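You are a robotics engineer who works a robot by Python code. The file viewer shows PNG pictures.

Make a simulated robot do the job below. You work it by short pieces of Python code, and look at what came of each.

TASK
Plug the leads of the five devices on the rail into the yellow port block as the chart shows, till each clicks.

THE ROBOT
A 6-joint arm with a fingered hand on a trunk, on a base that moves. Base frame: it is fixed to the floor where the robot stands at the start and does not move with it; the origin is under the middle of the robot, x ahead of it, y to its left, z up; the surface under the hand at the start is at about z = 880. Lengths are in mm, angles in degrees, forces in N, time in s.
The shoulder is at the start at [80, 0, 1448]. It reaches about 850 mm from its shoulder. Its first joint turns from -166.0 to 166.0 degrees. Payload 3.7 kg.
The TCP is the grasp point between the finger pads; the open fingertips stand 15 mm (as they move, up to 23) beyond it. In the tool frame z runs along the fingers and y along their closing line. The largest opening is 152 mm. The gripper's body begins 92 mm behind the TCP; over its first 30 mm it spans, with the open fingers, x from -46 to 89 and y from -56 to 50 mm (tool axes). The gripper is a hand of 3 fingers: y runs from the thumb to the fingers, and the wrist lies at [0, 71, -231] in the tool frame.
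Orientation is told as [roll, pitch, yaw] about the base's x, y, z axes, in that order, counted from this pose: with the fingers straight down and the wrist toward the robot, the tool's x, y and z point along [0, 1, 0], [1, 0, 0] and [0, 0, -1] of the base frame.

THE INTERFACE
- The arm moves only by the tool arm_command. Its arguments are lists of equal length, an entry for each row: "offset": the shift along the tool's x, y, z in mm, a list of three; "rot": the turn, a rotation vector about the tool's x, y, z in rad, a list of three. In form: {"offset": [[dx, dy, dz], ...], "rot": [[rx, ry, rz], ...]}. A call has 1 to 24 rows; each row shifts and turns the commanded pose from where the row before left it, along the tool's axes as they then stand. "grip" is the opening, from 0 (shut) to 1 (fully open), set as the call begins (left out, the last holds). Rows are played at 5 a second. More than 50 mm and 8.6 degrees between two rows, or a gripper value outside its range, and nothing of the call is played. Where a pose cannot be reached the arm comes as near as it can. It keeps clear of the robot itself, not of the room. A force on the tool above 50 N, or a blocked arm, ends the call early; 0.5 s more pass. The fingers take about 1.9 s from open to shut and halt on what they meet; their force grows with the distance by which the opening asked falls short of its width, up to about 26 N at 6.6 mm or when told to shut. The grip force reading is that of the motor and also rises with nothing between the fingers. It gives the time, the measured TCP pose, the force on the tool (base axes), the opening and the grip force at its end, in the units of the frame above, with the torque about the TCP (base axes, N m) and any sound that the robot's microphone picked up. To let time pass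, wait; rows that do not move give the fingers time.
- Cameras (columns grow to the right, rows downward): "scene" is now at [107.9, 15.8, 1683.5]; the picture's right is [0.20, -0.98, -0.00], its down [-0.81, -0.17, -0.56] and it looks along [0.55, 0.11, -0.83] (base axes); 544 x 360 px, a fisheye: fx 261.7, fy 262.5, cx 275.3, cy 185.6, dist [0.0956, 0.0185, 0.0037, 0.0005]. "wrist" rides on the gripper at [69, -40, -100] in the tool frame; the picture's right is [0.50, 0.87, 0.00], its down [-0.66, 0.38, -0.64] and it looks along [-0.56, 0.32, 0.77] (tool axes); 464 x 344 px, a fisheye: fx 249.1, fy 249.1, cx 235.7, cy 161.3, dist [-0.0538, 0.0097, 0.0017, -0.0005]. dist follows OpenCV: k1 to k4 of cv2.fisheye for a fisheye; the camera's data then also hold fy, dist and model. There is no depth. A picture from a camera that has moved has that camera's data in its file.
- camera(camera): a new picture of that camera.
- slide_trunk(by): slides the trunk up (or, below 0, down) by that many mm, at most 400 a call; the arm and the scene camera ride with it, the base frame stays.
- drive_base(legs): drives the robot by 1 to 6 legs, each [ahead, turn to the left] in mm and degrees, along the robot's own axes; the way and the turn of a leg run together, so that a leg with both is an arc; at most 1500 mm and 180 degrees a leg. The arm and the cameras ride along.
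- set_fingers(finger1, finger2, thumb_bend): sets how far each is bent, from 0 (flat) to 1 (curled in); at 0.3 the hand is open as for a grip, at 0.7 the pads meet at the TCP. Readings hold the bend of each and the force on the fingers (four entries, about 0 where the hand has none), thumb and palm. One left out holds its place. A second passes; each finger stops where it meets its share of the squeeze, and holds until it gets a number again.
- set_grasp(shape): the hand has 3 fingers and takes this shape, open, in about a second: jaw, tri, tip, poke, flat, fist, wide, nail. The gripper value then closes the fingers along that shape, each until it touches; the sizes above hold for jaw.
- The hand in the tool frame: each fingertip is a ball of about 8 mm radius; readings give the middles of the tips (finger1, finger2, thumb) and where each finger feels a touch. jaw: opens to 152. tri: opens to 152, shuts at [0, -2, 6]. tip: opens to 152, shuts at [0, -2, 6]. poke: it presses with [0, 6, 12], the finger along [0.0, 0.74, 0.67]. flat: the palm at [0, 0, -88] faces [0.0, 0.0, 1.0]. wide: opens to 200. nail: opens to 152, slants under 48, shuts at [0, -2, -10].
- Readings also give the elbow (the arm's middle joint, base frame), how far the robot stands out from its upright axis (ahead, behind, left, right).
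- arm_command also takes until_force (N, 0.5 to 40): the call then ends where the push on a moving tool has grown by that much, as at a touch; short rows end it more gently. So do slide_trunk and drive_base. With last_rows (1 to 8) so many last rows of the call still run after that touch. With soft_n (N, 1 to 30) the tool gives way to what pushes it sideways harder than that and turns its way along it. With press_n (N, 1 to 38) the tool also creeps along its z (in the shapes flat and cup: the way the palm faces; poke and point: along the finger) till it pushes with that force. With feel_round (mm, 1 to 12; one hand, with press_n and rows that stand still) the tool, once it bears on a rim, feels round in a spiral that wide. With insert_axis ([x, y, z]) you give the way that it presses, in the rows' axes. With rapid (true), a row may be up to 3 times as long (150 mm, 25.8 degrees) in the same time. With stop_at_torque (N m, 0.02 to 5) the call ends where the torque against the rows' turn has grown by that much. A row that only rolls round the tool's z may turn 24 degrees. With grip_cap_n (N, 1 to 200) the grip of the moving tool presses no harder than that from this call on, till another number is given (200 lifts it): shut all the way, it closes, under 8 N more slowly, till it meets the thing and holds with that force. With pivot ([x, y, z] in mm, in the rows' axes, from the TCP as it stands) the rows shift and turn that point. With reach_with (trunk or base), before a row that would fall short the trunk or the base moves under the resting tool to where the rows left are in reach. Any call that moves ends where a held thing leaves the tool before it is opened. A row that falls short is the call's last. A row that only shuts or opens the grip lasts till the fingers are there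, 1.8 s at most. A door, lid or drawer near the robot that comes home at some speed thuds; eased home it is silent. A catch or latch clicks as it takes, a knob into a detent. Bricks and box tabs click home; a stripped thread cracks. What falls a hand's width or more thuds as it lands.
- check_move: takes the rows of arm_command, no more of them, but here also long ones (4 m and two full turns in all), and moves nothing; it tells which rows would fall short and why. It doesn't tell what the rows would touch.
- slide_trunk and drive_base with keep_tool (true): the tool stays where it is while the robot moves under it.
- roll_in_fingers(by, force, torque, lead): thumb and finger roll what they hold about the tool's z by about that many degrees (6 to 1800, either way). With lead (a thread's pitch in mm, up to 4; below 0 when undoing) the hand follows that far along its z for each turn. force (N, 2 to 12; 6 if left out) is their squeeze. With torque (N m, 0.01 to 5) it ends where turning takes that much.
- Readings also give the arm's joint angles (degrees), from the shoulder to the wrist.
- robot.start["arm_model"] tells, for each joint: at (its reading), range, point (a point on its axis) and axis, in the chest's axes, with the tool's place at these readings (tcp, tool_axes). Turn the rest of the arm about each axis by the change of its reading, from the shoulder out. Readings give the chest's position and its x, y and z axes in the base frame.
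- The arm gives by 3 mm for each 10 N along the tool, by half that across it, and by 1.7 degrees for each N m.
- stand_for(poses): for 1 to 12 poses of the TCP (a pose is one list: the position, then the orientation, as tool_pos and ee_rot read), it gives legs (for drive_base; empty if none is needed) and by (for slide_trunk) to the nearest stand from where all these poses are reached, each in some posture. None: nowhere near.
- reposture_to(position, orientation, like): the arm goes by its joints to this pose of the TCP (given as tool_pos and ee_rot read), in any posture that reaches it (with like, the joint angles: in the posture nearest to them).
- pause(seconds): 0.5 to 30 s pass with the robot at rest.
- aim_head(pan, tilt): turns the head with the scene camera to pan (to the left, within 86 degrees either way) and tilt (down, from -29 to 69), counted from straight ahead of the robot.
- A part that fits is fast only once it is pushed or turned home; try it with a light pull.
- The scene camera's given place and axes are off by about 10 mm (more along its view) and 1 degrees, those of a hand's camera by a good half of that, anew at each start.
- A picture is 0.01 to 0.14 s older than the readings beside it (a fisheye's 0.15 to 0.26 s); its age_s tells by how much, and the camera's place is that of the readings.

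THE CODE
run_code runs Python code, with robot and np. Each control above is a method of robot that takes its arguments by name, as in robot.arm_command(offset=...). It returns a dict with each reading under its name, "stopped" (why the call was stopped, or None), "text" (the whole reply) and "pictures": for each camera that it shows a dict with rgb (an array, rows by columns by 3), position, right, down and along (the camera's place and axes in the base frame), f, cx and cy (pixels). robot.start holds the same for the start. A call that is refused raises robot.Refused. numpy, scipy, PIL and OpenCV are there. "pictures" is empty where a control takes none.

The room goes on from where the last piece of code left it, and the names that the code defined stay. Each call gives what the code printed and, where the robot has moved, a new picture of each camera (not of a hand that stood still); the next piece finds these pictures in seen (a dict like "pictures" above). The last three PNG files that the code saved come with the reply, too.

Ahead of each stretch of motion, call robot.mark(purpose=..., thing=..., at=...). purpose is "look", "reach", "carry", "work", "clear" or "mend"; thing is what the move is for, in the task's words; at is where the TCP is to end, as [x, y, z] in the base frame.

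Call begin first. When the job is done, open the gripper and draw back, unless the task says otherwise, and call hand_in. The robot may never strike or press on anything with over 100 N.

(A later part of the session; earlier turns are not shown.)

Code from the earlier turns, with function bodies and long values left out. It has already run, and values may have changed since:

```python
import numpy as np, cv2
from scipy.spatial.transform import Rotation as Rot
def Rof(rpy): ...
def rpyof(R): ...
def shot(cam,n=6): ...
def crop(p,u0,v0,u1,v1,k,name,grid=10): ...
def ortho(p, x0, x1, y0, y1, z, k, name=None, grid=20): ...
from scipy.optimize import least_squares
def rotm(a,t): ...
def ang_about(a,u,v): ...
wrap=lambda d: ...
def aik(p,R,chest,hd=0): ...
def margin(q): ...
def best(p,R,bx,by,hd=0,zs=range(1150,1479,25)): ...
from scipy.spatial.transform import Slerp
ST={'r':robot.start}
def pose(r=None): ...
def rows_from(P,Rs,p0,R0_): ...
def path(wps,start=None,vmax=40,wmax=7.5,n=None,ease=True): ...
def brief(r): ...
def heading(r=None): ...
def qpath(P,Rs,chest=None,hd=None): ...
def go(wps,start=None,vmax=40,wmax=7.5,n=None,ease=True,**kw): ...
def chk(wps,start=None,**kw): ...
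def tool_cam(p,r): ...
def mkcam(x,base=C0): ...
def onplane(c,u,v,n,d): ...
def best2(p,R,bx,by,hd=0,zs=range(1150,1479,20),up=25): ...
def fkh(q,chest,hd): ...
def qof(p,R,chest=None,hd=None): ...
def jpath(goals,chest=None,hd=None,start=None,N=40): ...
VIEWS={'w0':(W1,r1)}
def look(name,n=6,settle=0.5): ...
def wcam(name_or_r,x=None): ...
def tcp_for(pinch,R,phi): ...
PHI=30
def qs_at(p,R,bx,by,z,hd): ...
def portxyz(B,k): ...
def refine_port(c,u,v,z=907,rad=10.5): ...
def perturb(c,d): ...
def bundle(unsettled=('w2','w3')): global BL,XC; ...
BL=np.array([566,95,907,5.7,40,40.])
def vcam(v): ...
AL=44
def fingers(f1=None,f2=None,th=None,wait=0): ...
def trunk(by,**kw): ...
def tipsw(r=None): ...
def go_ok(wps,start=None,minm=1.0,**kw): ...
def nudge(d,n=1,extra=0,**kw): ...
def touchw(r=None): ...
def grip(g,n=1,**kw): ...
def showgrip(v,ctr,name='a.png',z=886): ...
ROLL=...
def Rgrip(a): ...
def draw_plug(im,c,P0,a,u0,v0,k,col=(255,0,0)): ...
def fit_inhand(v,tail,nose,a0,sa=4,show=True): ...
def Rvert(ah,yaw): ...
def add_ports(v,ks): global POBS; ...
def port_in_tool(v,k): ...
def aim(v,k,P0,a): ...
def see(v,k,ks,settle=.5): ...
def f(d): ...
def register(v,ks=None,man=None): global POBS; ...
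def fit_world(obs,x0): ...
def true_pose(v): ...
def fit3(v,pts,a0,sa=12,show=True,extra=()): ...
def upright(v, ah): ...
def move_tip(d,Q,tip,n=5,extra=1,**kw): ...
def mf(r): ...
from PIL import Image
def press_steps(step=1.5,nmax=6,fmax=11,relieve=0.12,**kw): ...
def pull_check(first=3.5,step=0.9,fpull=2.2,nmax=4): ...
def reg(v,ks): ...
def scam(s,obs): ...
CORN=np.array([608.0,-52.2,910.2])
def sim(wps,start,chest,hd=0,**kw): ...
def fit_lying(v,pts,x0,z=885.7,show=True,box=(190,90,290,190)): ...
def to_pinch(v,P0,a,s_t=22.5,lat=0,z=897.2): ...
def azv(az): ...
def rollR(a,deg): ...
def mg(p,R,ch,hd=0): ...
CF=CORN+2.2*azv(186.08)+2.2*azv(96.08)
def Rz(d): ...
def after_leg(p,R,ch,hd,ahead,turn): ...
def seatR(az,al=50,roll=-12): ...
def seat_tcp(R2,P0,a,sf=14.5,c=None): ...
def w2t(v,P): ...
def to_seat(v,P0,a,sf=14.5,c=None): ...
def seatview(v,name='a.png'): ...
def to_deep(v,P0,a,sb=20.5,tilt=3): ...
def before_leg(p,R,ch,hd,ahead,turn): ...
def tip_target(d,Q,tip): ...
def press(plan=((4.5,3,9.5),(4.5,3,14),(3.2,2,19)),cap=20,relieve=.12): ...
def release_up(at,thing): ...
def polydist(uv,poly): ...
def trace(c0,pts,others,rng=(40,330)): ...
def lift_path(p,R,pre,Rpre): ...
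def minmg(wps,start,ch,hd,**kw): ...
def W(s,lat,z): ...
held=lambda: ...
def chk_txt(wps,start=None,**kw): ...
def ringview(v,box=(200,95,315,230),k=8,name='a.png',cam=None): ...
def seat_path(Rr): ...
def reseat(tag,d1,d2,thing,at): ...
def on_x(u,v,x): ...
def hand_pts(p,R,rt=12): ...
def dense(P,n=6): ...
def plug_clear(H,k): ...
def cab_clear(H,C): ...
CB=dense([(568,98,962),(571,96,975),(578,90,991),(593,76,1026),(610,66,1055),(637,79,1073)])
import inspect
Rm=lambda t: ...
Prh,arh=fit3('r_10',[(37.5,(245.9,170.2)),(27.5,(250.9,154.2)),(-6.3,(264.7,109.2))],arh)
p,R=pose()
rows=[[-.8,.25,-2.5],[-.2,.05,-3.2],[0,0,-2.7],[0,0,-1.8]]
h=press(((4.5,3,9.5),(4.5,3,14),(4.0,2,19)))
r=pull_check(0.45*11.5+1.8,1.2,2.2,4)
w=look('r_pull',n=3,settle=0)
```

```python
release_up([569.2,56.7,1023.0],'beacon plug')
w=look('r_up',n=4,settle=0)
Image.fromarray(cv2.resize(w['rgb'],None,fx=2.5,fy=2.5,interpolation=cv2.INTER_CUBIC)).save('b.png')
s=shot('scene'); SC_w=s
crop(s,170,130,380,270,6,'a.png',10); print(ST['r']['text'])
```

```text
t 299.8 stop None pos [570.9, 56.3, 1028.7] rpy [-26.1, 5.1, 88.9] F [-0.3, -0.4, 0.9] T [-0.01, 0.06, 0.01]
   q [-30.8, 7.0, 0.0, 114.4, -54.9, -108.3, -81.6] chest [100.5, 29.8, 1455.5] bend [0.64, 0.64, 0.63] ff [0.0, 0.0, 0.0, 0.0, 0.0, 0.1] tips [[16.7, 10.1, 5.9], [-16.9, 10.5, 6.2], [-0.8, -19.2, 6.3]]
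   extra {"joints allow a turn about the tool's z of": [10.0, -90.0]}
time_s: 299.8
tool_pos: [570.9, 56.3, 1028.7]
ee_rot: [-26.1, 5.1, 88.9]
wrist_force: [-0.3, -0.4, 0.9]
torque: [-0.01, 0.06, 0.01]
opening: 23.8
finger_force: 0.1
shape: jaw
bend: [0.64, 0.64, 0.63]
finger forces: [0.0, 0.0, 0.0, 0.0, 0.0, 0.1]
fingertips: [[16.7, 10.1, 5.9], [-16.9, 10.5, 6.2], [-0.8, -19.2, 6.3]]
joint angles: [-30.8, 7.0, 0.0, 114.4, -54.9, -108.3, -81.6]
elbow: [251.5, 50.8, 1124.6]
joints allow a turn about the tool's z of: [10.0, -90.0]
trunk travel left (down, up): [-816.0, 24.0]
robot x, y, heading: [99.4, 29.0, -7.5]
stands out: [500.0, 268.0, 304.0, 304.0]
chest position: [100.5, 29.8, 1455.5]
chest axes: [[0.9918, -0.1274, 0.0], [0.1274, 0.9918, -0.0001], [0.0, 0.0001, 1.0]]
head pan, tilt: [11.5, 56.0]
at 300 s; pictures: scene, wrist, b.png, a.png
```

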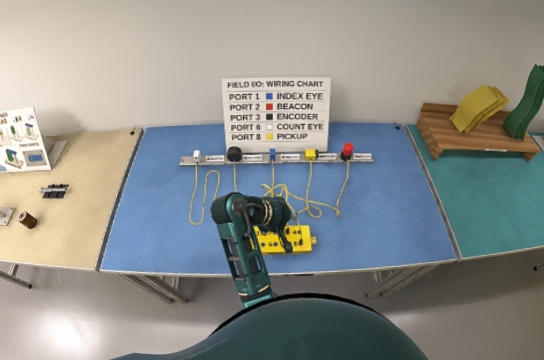

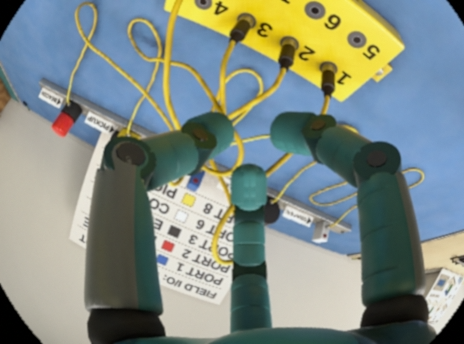

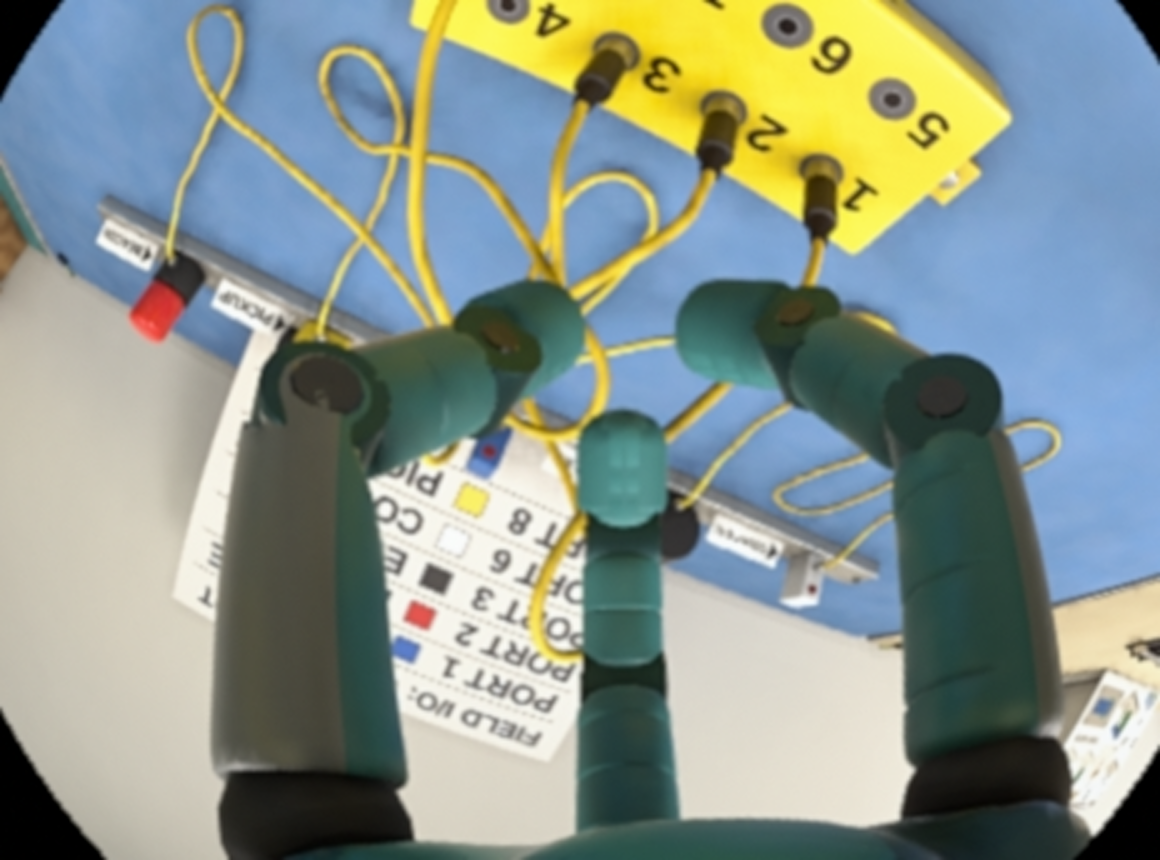

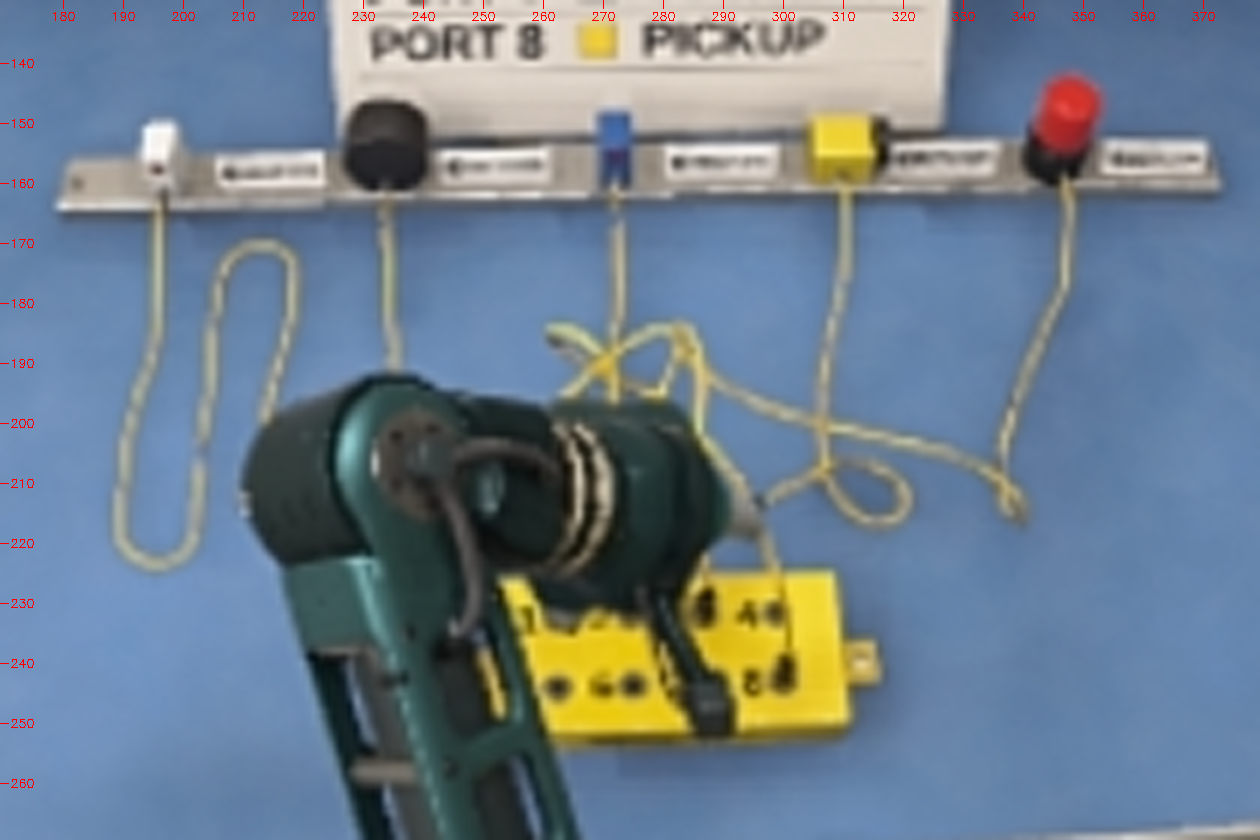

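```python
print(AL,PHI,ROLL, CF, CORN, BL)
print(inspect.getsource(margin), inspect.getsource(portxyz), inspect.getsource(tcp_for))
aw_=azv(176.6); Rg=Rgrip(aw_); print(rpyof(Rg))
pg=np.array([665,284,897.2])
CL=np.array([589.,127,CF[2]])
def bestz(p,R,bx,by,hd,zs=range(1250,1479,15),up=0):
    m=[(min(mg(p,R,[bx,by,z],hd),mg(p+[0,0,up],R,[bx,by,z],hd)),z) for z in zs]; return max(m)
print('pick')
for by in (60,90,120,150,180):
    print(by,[ (bx,)+tuple(round(v) for v in bestz(pg,Rg,bx,by,25,up=25)) for bx in (180,210,240,270)])
for az,roll in ((212,-12),(212,0),(212,12),(220,0),(220,12),(231,12)):
    R2=seatR(az,50,roll); t=CL+azv(az)*-7+[0,0,11]
    print('seat',az,roll)
    for by in (0,30,60,90,120):
        print('  ',by,[ (bx,)+tuple(round(v) for v in bestz(t,R2,bx,by,25,up=15)) for bx in (150,180,210,240,270)])
```

```text
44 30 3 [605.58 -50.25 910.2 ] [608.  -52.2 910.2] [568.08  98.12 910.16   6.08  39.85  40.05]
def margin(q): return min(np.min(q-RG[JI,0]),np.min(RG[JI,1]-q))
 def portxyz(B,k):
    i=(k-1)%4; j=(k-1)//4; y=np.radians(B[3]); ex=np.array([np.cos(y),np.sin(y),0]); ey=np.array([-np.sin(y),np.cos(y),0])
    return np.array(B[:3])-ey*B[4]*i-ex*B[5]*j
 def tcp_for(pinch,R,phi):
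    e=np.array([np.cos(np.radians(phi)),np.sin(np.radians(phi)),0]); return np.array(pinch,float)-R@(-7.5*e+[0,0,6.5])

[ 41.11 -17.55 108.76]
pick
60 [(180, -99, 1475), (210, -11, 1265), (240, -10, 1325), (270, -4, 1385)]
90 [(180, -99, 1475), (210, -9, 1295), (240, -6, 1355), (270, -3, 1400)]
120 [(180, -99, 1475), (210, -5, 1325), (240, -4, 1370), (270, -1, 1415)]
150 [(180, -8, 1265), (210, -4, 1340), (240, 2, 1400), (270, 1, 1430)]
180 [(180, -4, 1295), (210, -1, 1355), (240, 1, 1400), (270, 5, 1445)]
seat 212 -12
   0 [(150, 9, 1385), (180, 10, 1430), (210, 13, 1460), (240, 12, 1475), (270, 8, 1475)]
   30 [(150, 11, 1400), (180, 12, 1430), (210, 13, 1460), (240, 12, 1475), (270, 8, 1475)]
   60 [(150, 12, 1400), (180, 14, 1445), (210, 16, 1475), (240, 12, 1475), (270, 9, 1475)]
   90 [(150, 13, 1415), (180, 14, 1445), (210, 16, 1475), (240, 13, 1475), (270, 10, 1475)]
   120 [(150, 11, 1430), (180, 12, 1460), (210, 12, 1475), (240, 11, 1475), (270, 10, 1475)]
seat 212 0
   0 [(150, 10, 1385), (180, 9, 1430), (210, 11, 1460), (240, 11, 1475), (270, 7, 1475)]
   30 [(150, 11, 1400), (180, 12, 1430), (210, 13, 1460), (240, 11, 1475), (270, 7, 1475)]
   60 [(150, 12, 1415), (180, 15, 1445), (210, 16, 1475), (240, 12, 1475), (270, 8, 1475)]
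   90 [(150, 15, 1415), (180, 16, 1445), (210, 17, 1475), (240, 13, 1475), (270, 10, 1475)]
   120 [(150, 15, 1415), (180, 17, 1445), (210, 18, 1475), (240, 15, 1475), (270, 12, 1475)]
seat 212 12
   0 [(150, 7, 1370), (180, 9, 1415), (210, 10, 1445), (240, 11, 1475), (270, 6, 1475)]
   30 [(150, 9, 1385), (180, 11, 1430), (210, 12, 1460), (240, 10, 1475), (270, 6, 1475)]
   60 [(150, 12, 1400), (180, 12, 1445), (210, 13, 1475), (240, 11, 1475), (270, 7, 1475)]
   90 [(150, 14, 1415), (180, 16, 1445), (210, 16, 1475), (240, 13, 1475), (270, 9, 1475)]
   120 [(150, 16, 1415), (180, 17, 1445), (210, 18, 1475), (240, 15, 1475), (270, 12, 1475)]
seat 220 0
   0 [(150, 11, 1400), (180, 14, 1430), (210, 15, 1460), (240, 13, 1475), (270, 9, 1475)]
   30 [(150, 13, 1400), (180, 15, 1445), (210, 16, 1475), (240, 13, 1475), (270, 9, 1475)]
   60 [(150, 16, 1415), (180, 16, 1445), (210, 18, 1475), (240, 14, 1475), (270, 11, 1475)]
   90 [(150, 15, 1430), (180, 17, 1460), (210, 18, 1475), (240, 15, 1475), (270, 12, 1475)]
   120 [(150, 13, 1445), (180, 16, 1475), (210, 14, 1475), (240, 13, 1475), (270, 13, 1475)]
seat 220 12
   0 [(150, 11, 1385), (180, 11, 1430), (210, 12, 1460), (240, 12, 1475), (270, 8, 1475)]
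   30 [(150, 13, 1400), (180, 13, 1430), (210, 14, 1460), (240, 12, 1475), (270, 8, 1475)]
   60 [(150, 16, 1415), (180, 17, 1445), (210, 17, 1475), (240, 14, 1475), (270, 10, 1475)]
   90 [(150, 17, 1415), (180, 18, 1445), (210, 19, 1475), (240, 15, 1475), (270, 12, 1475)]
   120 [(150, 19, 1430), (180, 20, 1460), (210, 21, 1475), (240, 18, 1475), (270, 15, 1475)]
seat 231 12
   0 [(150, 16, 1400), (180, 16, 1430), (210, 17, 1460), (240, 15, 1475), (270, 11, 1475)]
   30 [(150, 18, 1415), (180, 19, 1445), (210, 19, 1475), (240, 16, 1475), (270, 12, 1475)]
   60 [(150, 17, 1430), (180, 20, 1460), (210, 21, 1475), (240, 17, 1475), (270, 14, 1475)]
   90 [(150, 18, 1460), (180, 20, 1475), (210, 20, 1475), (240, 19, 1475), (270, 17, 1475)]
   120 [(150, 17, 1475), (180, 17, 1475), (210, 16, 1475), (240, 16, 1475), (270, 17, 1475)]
at 300 s; pictures: none, as the robot has not moved
```

```python
s=SC_w
crop(s,80,240,280,340,6,'a.png',10)
ortho(s,-100,1000,-900,900,0,0.7,'b.png',grid=100)
ortho(s,380,900,-300,560,880,1.5,'c.png',grid=40)
print(robot.start['text'][:1500])
```

```text
time_s: 0.0
tool_pos: [503.7, -173.7, 922.1]
ee_rot: [0.0, 0.0, 0.0]
wrist_force: [0.0, 0.4, 0.2]
torque: [-0.01, 0.02, 0.03]
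opening: 152.2
finger_force: 0.0
shape: jaw
bend: [0.3, 0.3, 0.3]
finger forces: [0.0, 0.1, 0.1, 0.0, 0.0, 0.0]
fingertips: [[72.8, 42.1, 6.2], [-73.0, 41.6, 5.8], [-0.7, -84.2, 6.3]]
joint angles: [19.3, 47.8, 0.0, 29.6, -13.6, -115.2, -20.9]
elbow: [339.7, -89.7, 1244.7]
trunk travel left (down, up): [-808.0, 32.0]
robot x, y, heading: [-3.1, 0.8, 0.1]
stands out: [634.0, 268.0, 304.0, 304.0]
chest position: [-0.3, 0.4, 1446.3]
chest axes: [[1.0, 0.0, 0.0], [0.0, 1.0, 0.0001], [0.0, -0.0001, 1.0]]
head pan, tilt: [11.5, 56.0]
at 300 s; pictures: a.png, b.png, c.png
```

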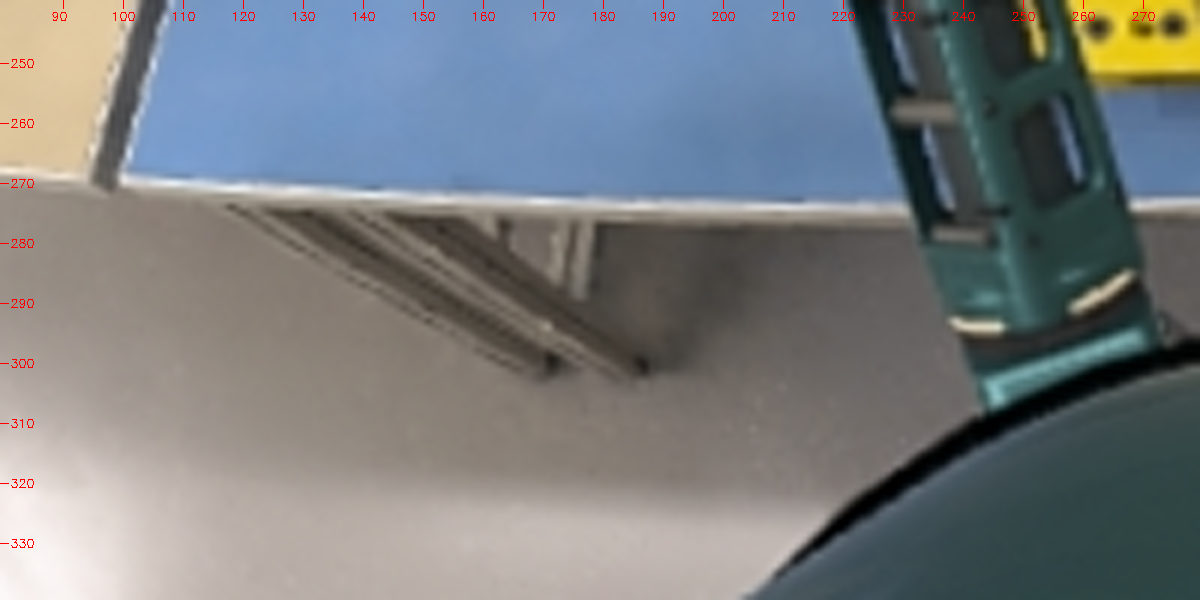

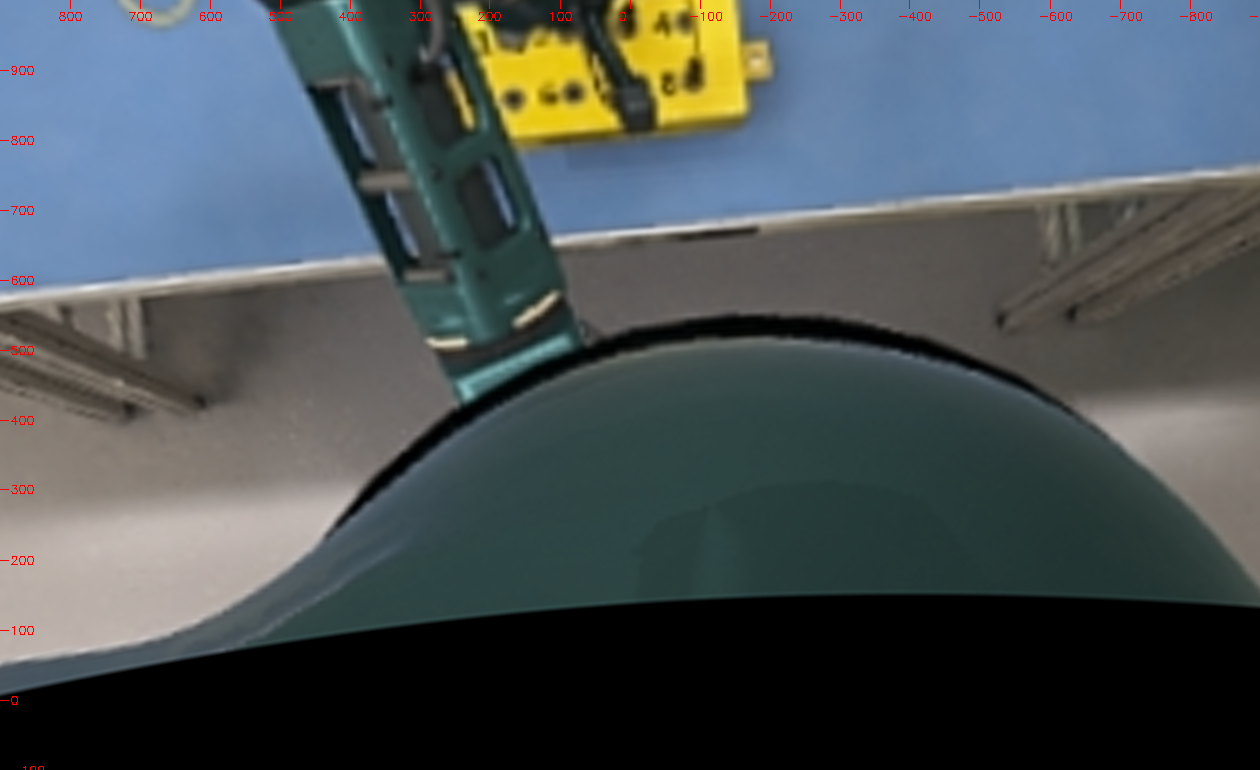

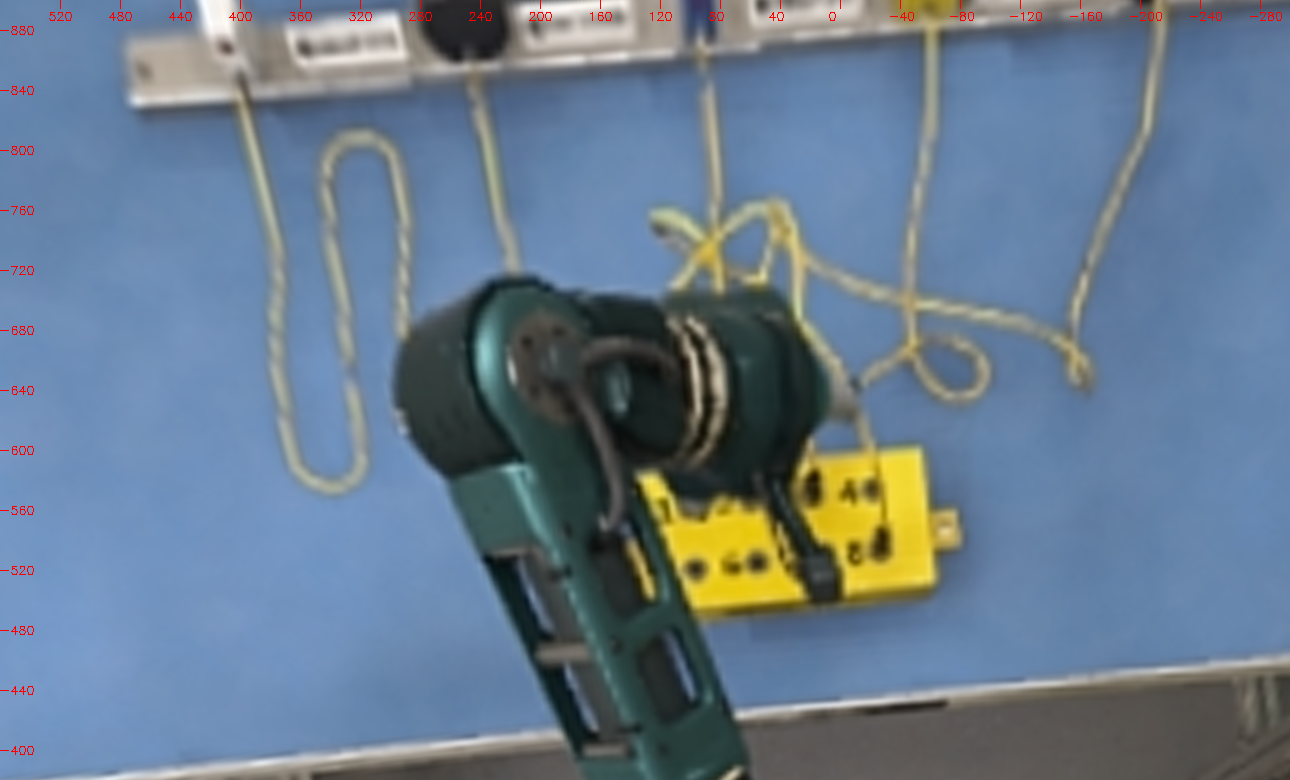

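```python
pinch_w=np.array([662+4*aw_[0],284+4*aw_[1],885.7])
pg=tcp_for(pinch_w,Rg,30); pg[2]=897.2; print(pg)
for hd_ in (10,25,40):
    print('hd',hd_)
    for by in (140,160,180,200):
        print('  ',by,[ (bx,)+tuple(round(v) for v in bestz(pg,Rg,bx,by,hd_,zs=range(1350,1479,8),up=20)) for bx in (225,240,255,270)])
for az,roll in ((212,0),(220,0),(220,6),(226,0),(226,6),(231,6),(231,12)):
    R2=seatR(az,50,roll); t=CL+azv(az)*-7+[0,0,11]
    print('seat',az,roll,[ ((bx,by),[round(mg(t+[0,0,u],R2,[bx,by,z],25)) for z in (1430,1455,1475) for u in (0,)]) for bx,by in ((255,165),(245,175),(240,185))],np.round(qof(t,R2,[255,165,1455],25)))
```

```text
[657.16 284.81 897.2 ]
hd 10
   140 [(225, 1, 1382), (240, 0, 1398), (255, 2, 1422), (270, 3, 1438)]
   160 [(225, 1, 1390), (240, 3, 1414), (255, 3, 1430), (270, 4, 1446)]
   180 [(225, 3, 1398), (240, 5, 1422), (255, 5, 1438), (270, 6, 1454)]
   200 [(225, 4, 1406), (240, 5, 1430), (255, 7, 1446), (270, 7, 1462)]
hd 25
   140 [(225, 1, 1382), (240, 3, 1406), (255, 3, 1422), (270, 4, 1446)]
   160 [(225, 2, 1390), (240, 4, 1414), (255, 4, 1430), (270, 5, 1446)]
   180 [(225, 4, 1398), (240, 5, 1422), (255, 6, 1438), (270, 7, 1454)]
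   200 [(225, 5, 1406), (240, 6, 1422), (255, 7, 1446), (270, 8, 1462)]
hd 40
   140 [(225, 2, 1374), (240, 3, 1398), (255, 3, 1414), (270, 5, 1438)]
   160 [(225, 3, 1382), (240, 4, 1406), (255, 5, 1422), (270, 5, 1438)]
   180 [(225, 4, 1390), (240, 4, 1406), (255, 7, 1430), (270, 7, 1446)]
   200 [(225, 5, 1390), (240, 7, 1414), (255, 7, 1430), (270, 7, 1454)]
seat 212 0 [((255, 165), [7, 11, 14]), ((245, 175), [7, 10, 14]), ((240, 185), [6, 9, 13])] [  15.   13.   78.  -42.  -99. -161.]
seat 220 0 [((255, 165), [3, 6, 10]), ((245, 175), [2, 5, 9]), ((240, 185), [1, 4, 7])] [  12.   10.   82.  -42.  -96. -166.]
seat 220 6 [((255, 165), [7, 11, 14]), ((245, 175), [6, 10, 13]), ((240, 185), [5, 9, 12])] [  10.    8.   82.  -47.  -95. -161.]
seat 226 0 [((255, 165), [-1, 3, 6]), ((245, 175), [-2, 2, 5]), ((240, 185), [-3, 0, 4])] [  10.    7.   85.  -42.  -94. -169.]
seat 226 6 [((255, 165), [4, 8, 11]), ((245, 175), [2, 6, 10]), ((240, 185), [1, 5, 9])] [   8.    6.   85.  -47.  -93. -164.]
seat 231 6 [((255, 165), [1, 5, 8]), ((245, 175), [0, 4, 7]), ((240, 185), [-2, 2, 6])] [   6.    4.   88.  -47.  -90. -167.]
seat 231 12 [((255, 165), [6, 10, 14]), ((245, 175), [5, 9, 13]), ((240, 185), [3, 8, 11])] [   3.    2.   88.  -53.  -89. -162.]
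at 300 s; pictures: none, as the robot has not moved
```

```python
p,R=pose(); ch=np.array(ST['r']['chest position']); hd=heading()
def legs_end(legs,ch,hd):
    c=np.array(ch,float); h=hd; tr=[]
    for a,t in legs:
        for u in np.linspace(0.2,1,5):
            _,_,c2,h2=after_leg(p,R,c,h,a*u,t*u); tr.append((c2,h2))
        c,h=c2,h2
    return tr
def solve_legs(goal,h_end,l1):
    f=lambda x: legs_end([[l1,x[0]],[x[1],h_end-hd-x[0]]],ch,hd)[-1][0][:2]-goal
    x=least_squares(f,[60,150]).x; return [[l1,round(x[0],1)],[round(x[1]),round(h_end-hd-x[0],1)]]
for h_end in (20,28,35):
  for l1 in (0,40):
    L=solve_legs(np.array([254,170]),h_end,l1); print(h_end,L)
L=solve_legs(np.array([254,170]),28,0); tr=legs_end(L,ch,hd)
sl=Slerp([0,1],Rot.from_matrix([R,Rg]))
for pos in ([570,140,1055],[585,180,1040],[600,210,1020],[620,240,1000],[635,260,980]):
    print(pos,[(t,round(min(mg(np.array(pos,float),sl(t).as_matrix(),c,h) for c,h in [(ch,hd)]+tr))) for t in (0,.15,.3,.4,.5,.6,.7)])
```

```text
20 [[0, np.float64(72.1)], [213, np.float64(-44.8)]]
20 [[40, np.float64(77.0)], [177, np.float64(-49.6)]]
28 [[0, np.float64(64.1)], [210, np.float64(-28.8)]]
28 [[40, np.float64(70.4)], [175, np.float64(-35.1)]]
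35 [[0, np.float64(57.1)], [208, np.float64(-14.8)]]
35 [[40, np.float64(64.7)], [173, np.float64(-22.4)]]
[570, 140, 1055] [(0, -4), (0.15, -7), (0.3, -10), (0.4, -11), (0.5, -12), (0.6, -13), (0.7, -13)]
[585, 180, 1040] [(0, -3), (0.15, -6), (0.3, -8), (0.4, -9), (0.5, -11), (0.6, -13), (0.7, -15)]
[600, 210, 1020] [(0, -1), (0.15, -3), (0.3, -5), (0.4, -7), (0.5, -10), (0.6, -12), (0.7, -13)]
[620, 240, 1000] [(0, 3), (0.15, 0), (0.3, -4), (0.4, -6), (0.5, -8), (0.6, -10), (0.7, -99)]
[635, 260, 980] [(0, 4), (0.15, 1), (0.3, -2), (0.4, -4), (0.5, -99), (0.6, -99), (0.7, -99)]
at 300 s; pictures: none, as the robot has not moved
```

```python
def show(pos,RR):
    for c,h in [(ch,hd)]+tr[1::2]:
        q=qof(np.array(pos,float),RR,c,h); print('   ',np.round(c[:2]),round(h),None if q is None else np.round(q))
L=solve_legs(np.array([254,170]),33,0); tr=legs_end(L,ch,hd); print(L)
show([635,260,980],sl(.15).as_matrix())
res=[]
for pos in ([620,240,1000],[640,270,980],[655,285,960],[660,285,945],[640,270,1010]):
    for roll in (-26,-15,-5,5):
        for pitch in (5,-5,-15):
            for yaw in (90,105):
                RR=Rof([roll,pitch,yaw]); m=min(mg(np.array(pos,float),RR,c,h) for c,h in [(ch,hd),tr[4],tr[6],tr[-1]])
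                if m>2: res.append((round(np.degrees(Rot.from_matrix(RR.T@Rg).magnitude())+np.degrees(Rot.from_matrix(RR.T@R).magnitude())),pos,roll,pitch,yaw,round(m,1)))
for x in sorted(res)[:25]: print(x)
```

```text
[[0, np.float64(59.1)], [209, np.float64(-18.8)]]
    [100.  30.] -7 [ -47.   38.   56.  -45. -107.  -58.]
    [100.  30.] 16 [ -20.   34.   64.  -46. -108.  -63.]
    [100.  30.] 40 [   7.   34.   66.  -46. -105.  -66.]
    [127.  62.] 48 [  19.   26.   78.  -48. -107.  -72.]
    [187. 120.] 41 [  13.   12.  100.  -49. -111.  -80.]
    [254. 170.] 33 [   6.   -1.  117.  -50. -113.  -83.]
(76, [620, 240, 1000], -26, 5, 90, np.float64(3.7))
(76, [640, 270, 980], -26, 5, 90, np.float64(5.0))
(76, [655, 285, 960], -26, 5, 90, np.float64(7.1))
(76, [660, 285, 945], -26, 5, 90, np.float64(5.4))
(77, [640, 270, 980], -5, -5, 105, np.float64(2.7))
(77, [640, 270, 980], -5, 5, 105, np.float64(2.5))
(77, [655, 285, 960], -5, -5, 105, np.float64(5.9))
(79, [620, 240, 1000], -15, 5, 105, np.float64(8.2))
(79, [640, 270, 980], -15, 5, 105, np.float64(9.4))
(79, [640, 270, 1010], -15, 5, 105, np.float64(5.0))
(79, [655, 285, 960], -15, -5, 90, np.float64(3.5))
(79, [655, 285, 960], -15, 5, 105, np.float64(11.7))
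(79, [660, 285, 945], -15, -5, 90, np.float64(6.3))
(79, [660, 285, 945], -15, 5, 105, np.float64(8.8))
(80, [620, 240, 1000], -15, -5, 105, np.float64(8.7))
(80, [640, 270, 980], -15, -5, 105, np.float64(10.4))
(80, [640, 270, 1010], -15, -5, 105, np.float64(4.9))
(80, [655, 285, 960], -15, -5, 105, np.float64(13.2))
(80, [660, 285, 945], -15, -5, 105, np.float64(16.1))
(81, [640, 270, 980], -5, -15, 105, np.float64(2.8))
(81, [655, 285, 960], -5, -15, 105, np.float64(6.5))
(81, [660, 285, 945], -5, -15, 105, np.float64(9.7))
(83, [660, 285, 945], -5, -15, 90, np.float64(3.1))
(84, [620, 240, 1000], -26, -5, 90, np.float64(5.3))
(84, [640, 270, 980], -26, -5, 90, np.float64(8.8))
at 300 s; pictures: none, as the robot has not moved
```

```python
H1=np.array([642,272,995.]); RH=Rof([-12,-3,107])
print([round(mg(H1,RH,c,h)) for c,h in [(ch,hd)]+tr])
sl=Slerp([0,1],Rot.from_matrix([R,RH]))
wps=[(np.array([557,70,1046.]),sl(.15).as_matrix()),(np.array([562,140,1050.]),sl(.5).as_matrix()),(H1,RH)]
print(minmg(wps,(p,R),ch,hd))
P_,Rs_,_,_=path(wps,(p,R))
print([round(cab_clear(hand_pts(pp,RR,18),CB)) for pp,RR in zip(P_,Rs_)])
t=chk_txt(wps)
L=[[0,59.0],[209,-19.0]]
if 'every row is in reach' in t and minmg(wps,(p,R),ch,hd)>1:
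    robot.mark(purpose='reach',thing='count eye plug',at=[round(float(x),1) for x in pg])
    r=go_ok(wps,grip=19/152)
    s=shot('scene'); SC_w=s; w=look('w_h0',n=4,settle=0)
    Image.fromarray(cv2.resize(w['rgb'],None,fx=2.5,fy=2.5,interpolation=cv2.INTER_CUBIC)).save('b.png')
    crop(s,170,130,380,270,6,'a.png',10)
```

```text
[13, 12, 13, 13, 15, 17, 13, 10, 8, 7, 6]
-3.028974057032073
[10, 22, 33, 56, 74, 89, 109, 126, 134]
would fall short: row 3, 4 (row 3: joint 5 at its end (1 is at the shoulder); short by 10.0 mm and 1.0 degrees; another posture of the arm reaches the last pose; with reach_with the robot looks for a place from which the rows are in reach)
at 300 s; pictures: scene, wrist
```

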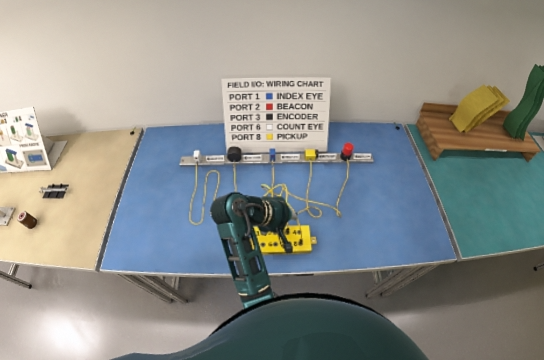

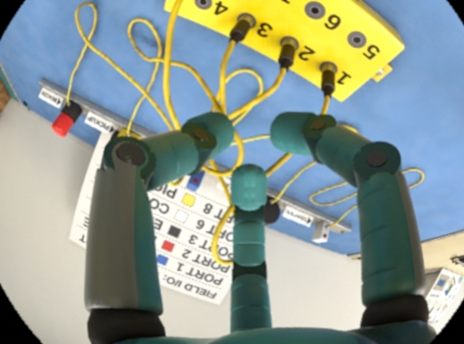

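```python
wps=[(np.array([556,70,1042.]),Rof([-26,3,96])),(np.array([562,140,1042.]),Rof([-22,0,104])),(H1,RH)]
m=minmg(wps,(p,R),ch,hd); print(m)
P_,Rs_,_,_=path(wps,(p,R))
print([round(cab_clear(hand_pts(pp,RR,18),CB)) for pp,RR in zip(P_,Rs_)])
t=chk_txt(wps)
if 'every row is in reach' in t and m>1:
    robot.mark(purpose='reach',thing='count eye plug',at=[round(float(x),1) for x in pg])
    r=go_ok(wps,grip=19/152)
    s=shot('scene'); SC_w=s; w=look('w_h0',n=4,settle=0)
    Image.fromarray(cv2.resize(w['rgb'],None,fx=2.5,fy=2.5,interpolation=cv2.INTER_CUBIC)).save('b.png')
    crop(s,170,130,380,270,6,'a.png',10)
```

```text
2.1260641513181184
[7, 18, 23, 46, 65, 85, 107, 125, 134]
every row is in reach
t 302.0 stop None pos [641.7, 273.6, 992.2] rpy [-12.3, -3.1, 106.8] F [0.2, 0.9, 0.5] T [-0.01, 0.0, -0.01]
   q [-43.9, 36.7, 0.0, 64.9, -39.4, -102.0, -73.8] chest [100.7, 30.0, 1455.5] bend [0.65, 0.65, 0.65] ff [0.1, 0.0, 0.1, 0.0, 0.0, 0.0] tips [[15.7, 8.9, 6.2], [-16.3, 8.5, 5.6], [0.2, -17.3, 6.6]]
   extra {"joints allow a turn about the tool's z of": [40.0, -90.0]}
at 302 s; pictures: scene, wrist, b.png, a.png
```

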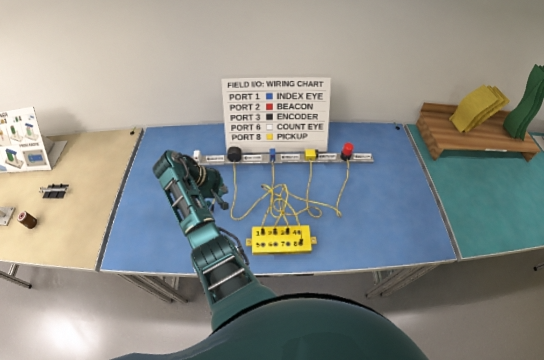

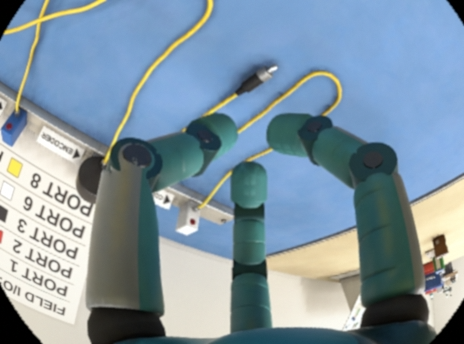

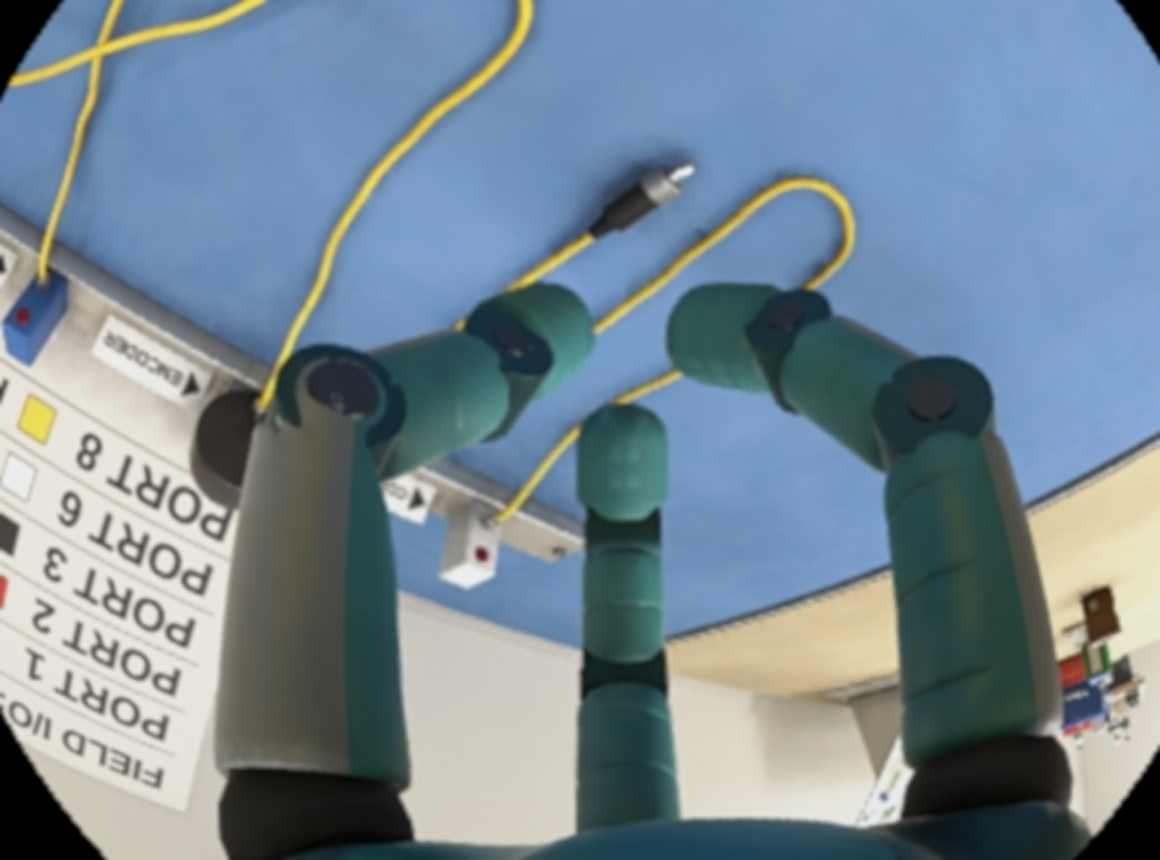

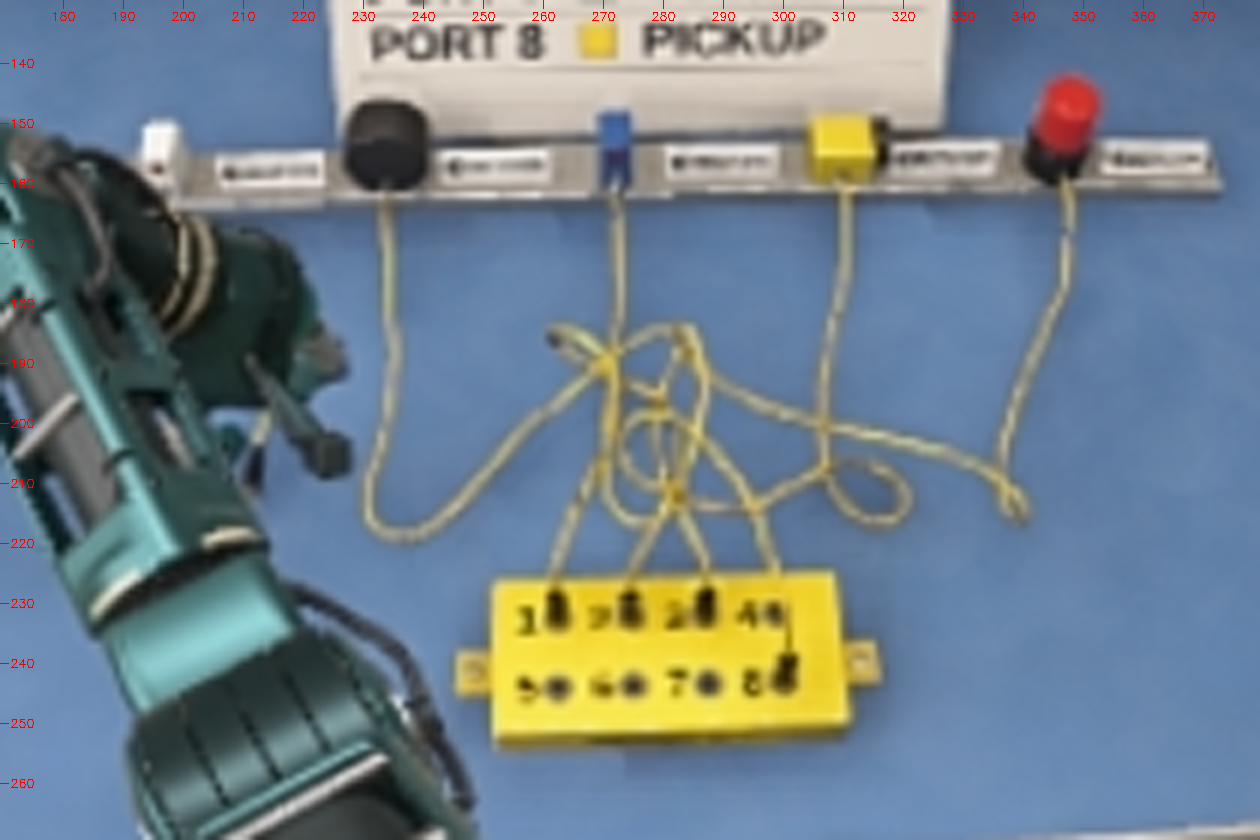

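```python
w=VIEWS['w_h0'][0]
crop(w,225,55,290,105,14,'b.png',5)
P0w,aw_=fit_lying('w_h0',[(-6.3,(274.5,68.2)),(37.5,(237.2,93.8))],(640,285,176),box=(215,40,295,115))
print(ST['r']['text'])
```

```text
nut front [641.16 293.5  885.7 ] az 180.1 res [-0.06  0.06  0.07 -0.07] | ball mid: s 10.5 lateral 21.3 z 987.7 skew -15.0
time_s: 302.0
tool_pos: [641.7, 273.6, 992.2]
ee_rot: [-12.3, -3.1, 106.8]
wrist_force: [0.2, 0.9, 0.5]
torque: [-0.01, 0.0, -0.01]
opening: 18.6
finger_force: 0.1
shape: jaw
bend: [0.65, 0.65, 0.65]
finger forces: [0.1, 0.0, 0.1, 0.0, 0.0, 0.0]
fingertips: [[15.7, 8.9, 6.2], [-16.3, 8.5, 5.6], [0.2, -17.3, 6.6]]
joint angles: [-43.9, 36.7, 0.0, 64.9, -39.4, -102.0, -73.8]
elbow: [365.5, 158.2, 1199.8]
joints allow a turn about the tool's z of: [40.0, -90.0]
trunk travel left (down, up): [-816.0, 24.0]
robot x, y, heading: [99.3, 29.0, -7.5]
stands out: [543.0, 268.0, 406.0, 304.0]
chest position: [100.7, 30.0, 1455.5]
chest axes: [[0.9919, -0.1274, -0.0002], [0.1274, 0.9919, -0.0002], [0.0002, 0.0002, 1.0]]
head pan, tilt: [11.5, 56.0]
at 302 s; pictures: b.png, a.png
```

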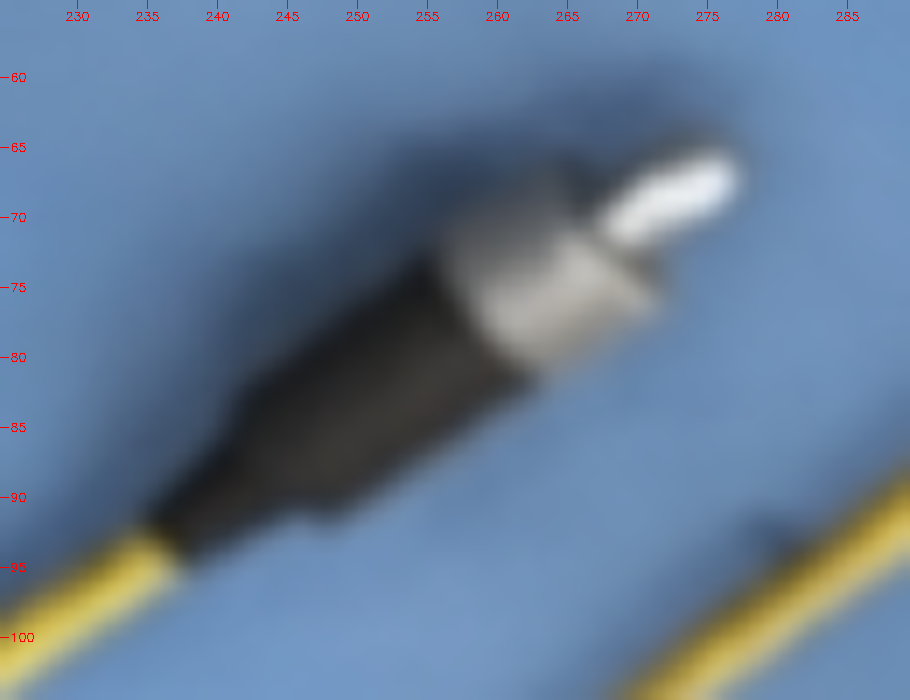

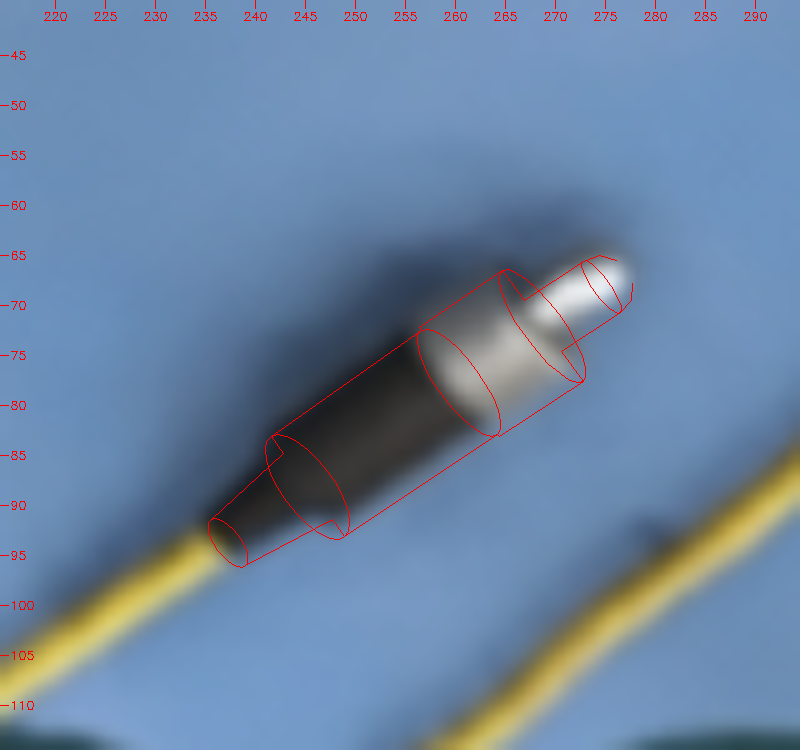

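```python
P0w,aw_=fit_lying('w_h0',[(-6.3,(274.3,67.9)),(37.5,(236.5,93.4))],(640,285,176),show=False)
Rg=Rgrip(aw_); pg=tcp_for(P0w-17*aw_,Rg,30); pg[2]=897.2; print(pg,rpyof(Rg))
p,R=pose(); ch=np.array(ST['r']['chest position']); hd=heading()
tr=legs_end(L,ch,hd); c2,h2=tr[-1]; print(c2,h2)
print([(z,round(mg(pg,Rg,[c2[0],c2[1],z],h2),1),round(mg(pg+[0,0,20],Rg,[c2[0],c2[1],z],h2),1)) for z in range(1395,1460,10)])
r=robot.drive_base(legs=L,keep_tool=True); ST['r']=r; brief(r)
w=look('w_h1',settle=.6); print(ST['r']['text'])
SC_w1=shot('scene')
```

```text
nut front [641.21 293.1  885.7 ] az 179.5 res [-0.14  0.13  0.15 -0.17] | ball mid: s 10.6 lateral 20.7 z 987.7 skew -14.4
[657.33 293.48 897.2 ] [ 41.11 -17.55 111.67]
[ 254.87  169.7  1455.5 ] 32.680980624409564
[(1395, np.float64(2.2), np.float64(-2.5)), (1405, np.float64(4.8), np.float64(-0.2)), (1415, np.float64(7.9), np.float64(2.2)), (1425, np.float64(8.5), np.float64(4.8)), (1435, np.float64(3.3), np.float64(7.9)), (1445, -99, np.float64(8.5)), (1455, -99, np.float64(3.3))]
t 315.5 stop None pos [640.7, 274.9, 991.5] rpy [-12.1, -2.9, 107.0] F [0.6, -0.1, -0.8] T [-0.01, 0.0, 0.02]
   q [10.6, -0.1, 0.0, 121.6, -40.4, -108.6, -97.9] chest [253.0, 169.9, 1455.4] bend [0.65, 0.65, 0.65] ff [0.1, 0.0, 0.0, 0.1, 0.0, 0.1] tips [[15.7, 8.9, 6.2], [-16.3, 8.5, 5.6], [0.2, -17.3, 6.6]]
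time_s: 316.1
tool_pos: [640.5, 274.8, 991.5]
ee_rot: [-12.0, -3.1, 107.1]
wrist_force: [-0.5, 0.4, 0.3]
mean force: [-0.28, 0.26, 0.08]
torque: [-0.01, 0.01, 0.01]
opening: 18.6
finger_force: 0.1
shape: jaw
bend: [0.65, 0.65, 0.65]
finger forces: [0.1, 0.0, 0.0, 0.0, 0.0, 0.0]
fingertips: [[15.7, 8.9, 6.2], [-16.3, 8.5, 5.6], [0.2, -17.3, 6.6]]
joint angles: [10.6, -0.1, 0.0, 121.7, -40.4, -108.6, -97.9]
elbow: [351.3, 222.9, 1114.3]
trunk travel left (down, up): [-816.0, 24.0]
robot x, y, heading: [256.4, 169.2, 33.0]
stands out: [435.0, 268.0, 304.0, 304.0]
chest position: [252.9, 169.8, 1455.4]
chest axes: [[0.8405, 0.5418, 0.0], [-0.5418, 0.8405, 0.0], [0.0, 0.0, 1.0]]
head pan, tilt: [11.5, 56.0]
at 316 s; pictures: scene, wrist
```

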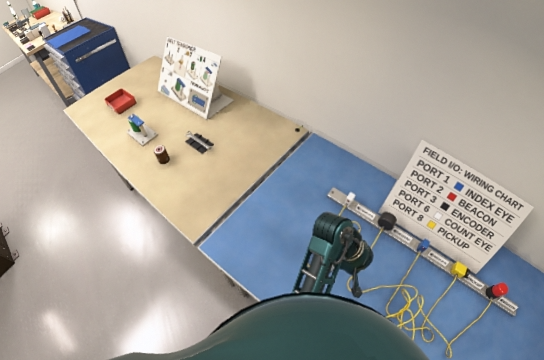

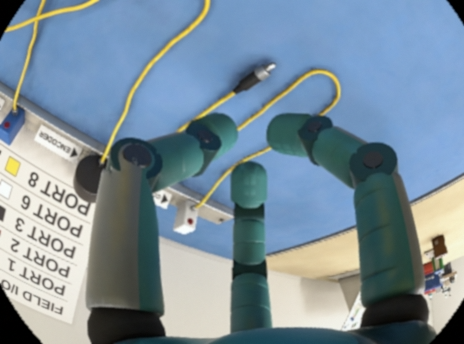

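```python
P0w,aw_=fit_lying('w_h1',[(-6.3,(273.3,66.2)),(37.5,(235.8,91.8))],(640,293,180),box=(215,40,295,115))
p,R=pose(); ch=np.array(ST['r']['chest position']); hd=heading()
Rg=Rgrip(azv(179.6)); pg=tcp_for(np.array([641.2,293.2,885.7])-17*azv(179.6),Rg,30); pg[2]=897.2
sl=Slerp([0,1],Rot.from_matrix([R,Rg]))
for zm,ze in ((955,945),(945,940),(940,935),(935,930)):
    wps=[(np.r_[pg[:2]+[-3,-4],zm],sl(.35).as_matrix()),(np.r_[pg[:2],ze],Rg)]
    print(zm,ze,minmg(wps,(p,R),ch,hd))
```

```text
nut front [638.48 291.87 885.7 ] az 180.0 res [ 0.08 -0.08 -0.09  0.1 ] | ball mid: s 12.0 lateral 18.4 z 987.0 skew -14.6
955 945 0.505043490245427
945 940 1.719304992526986
940 935 2.611496422726475
935 930 3.513909499772282
at 316 s; pictures: a.png
```

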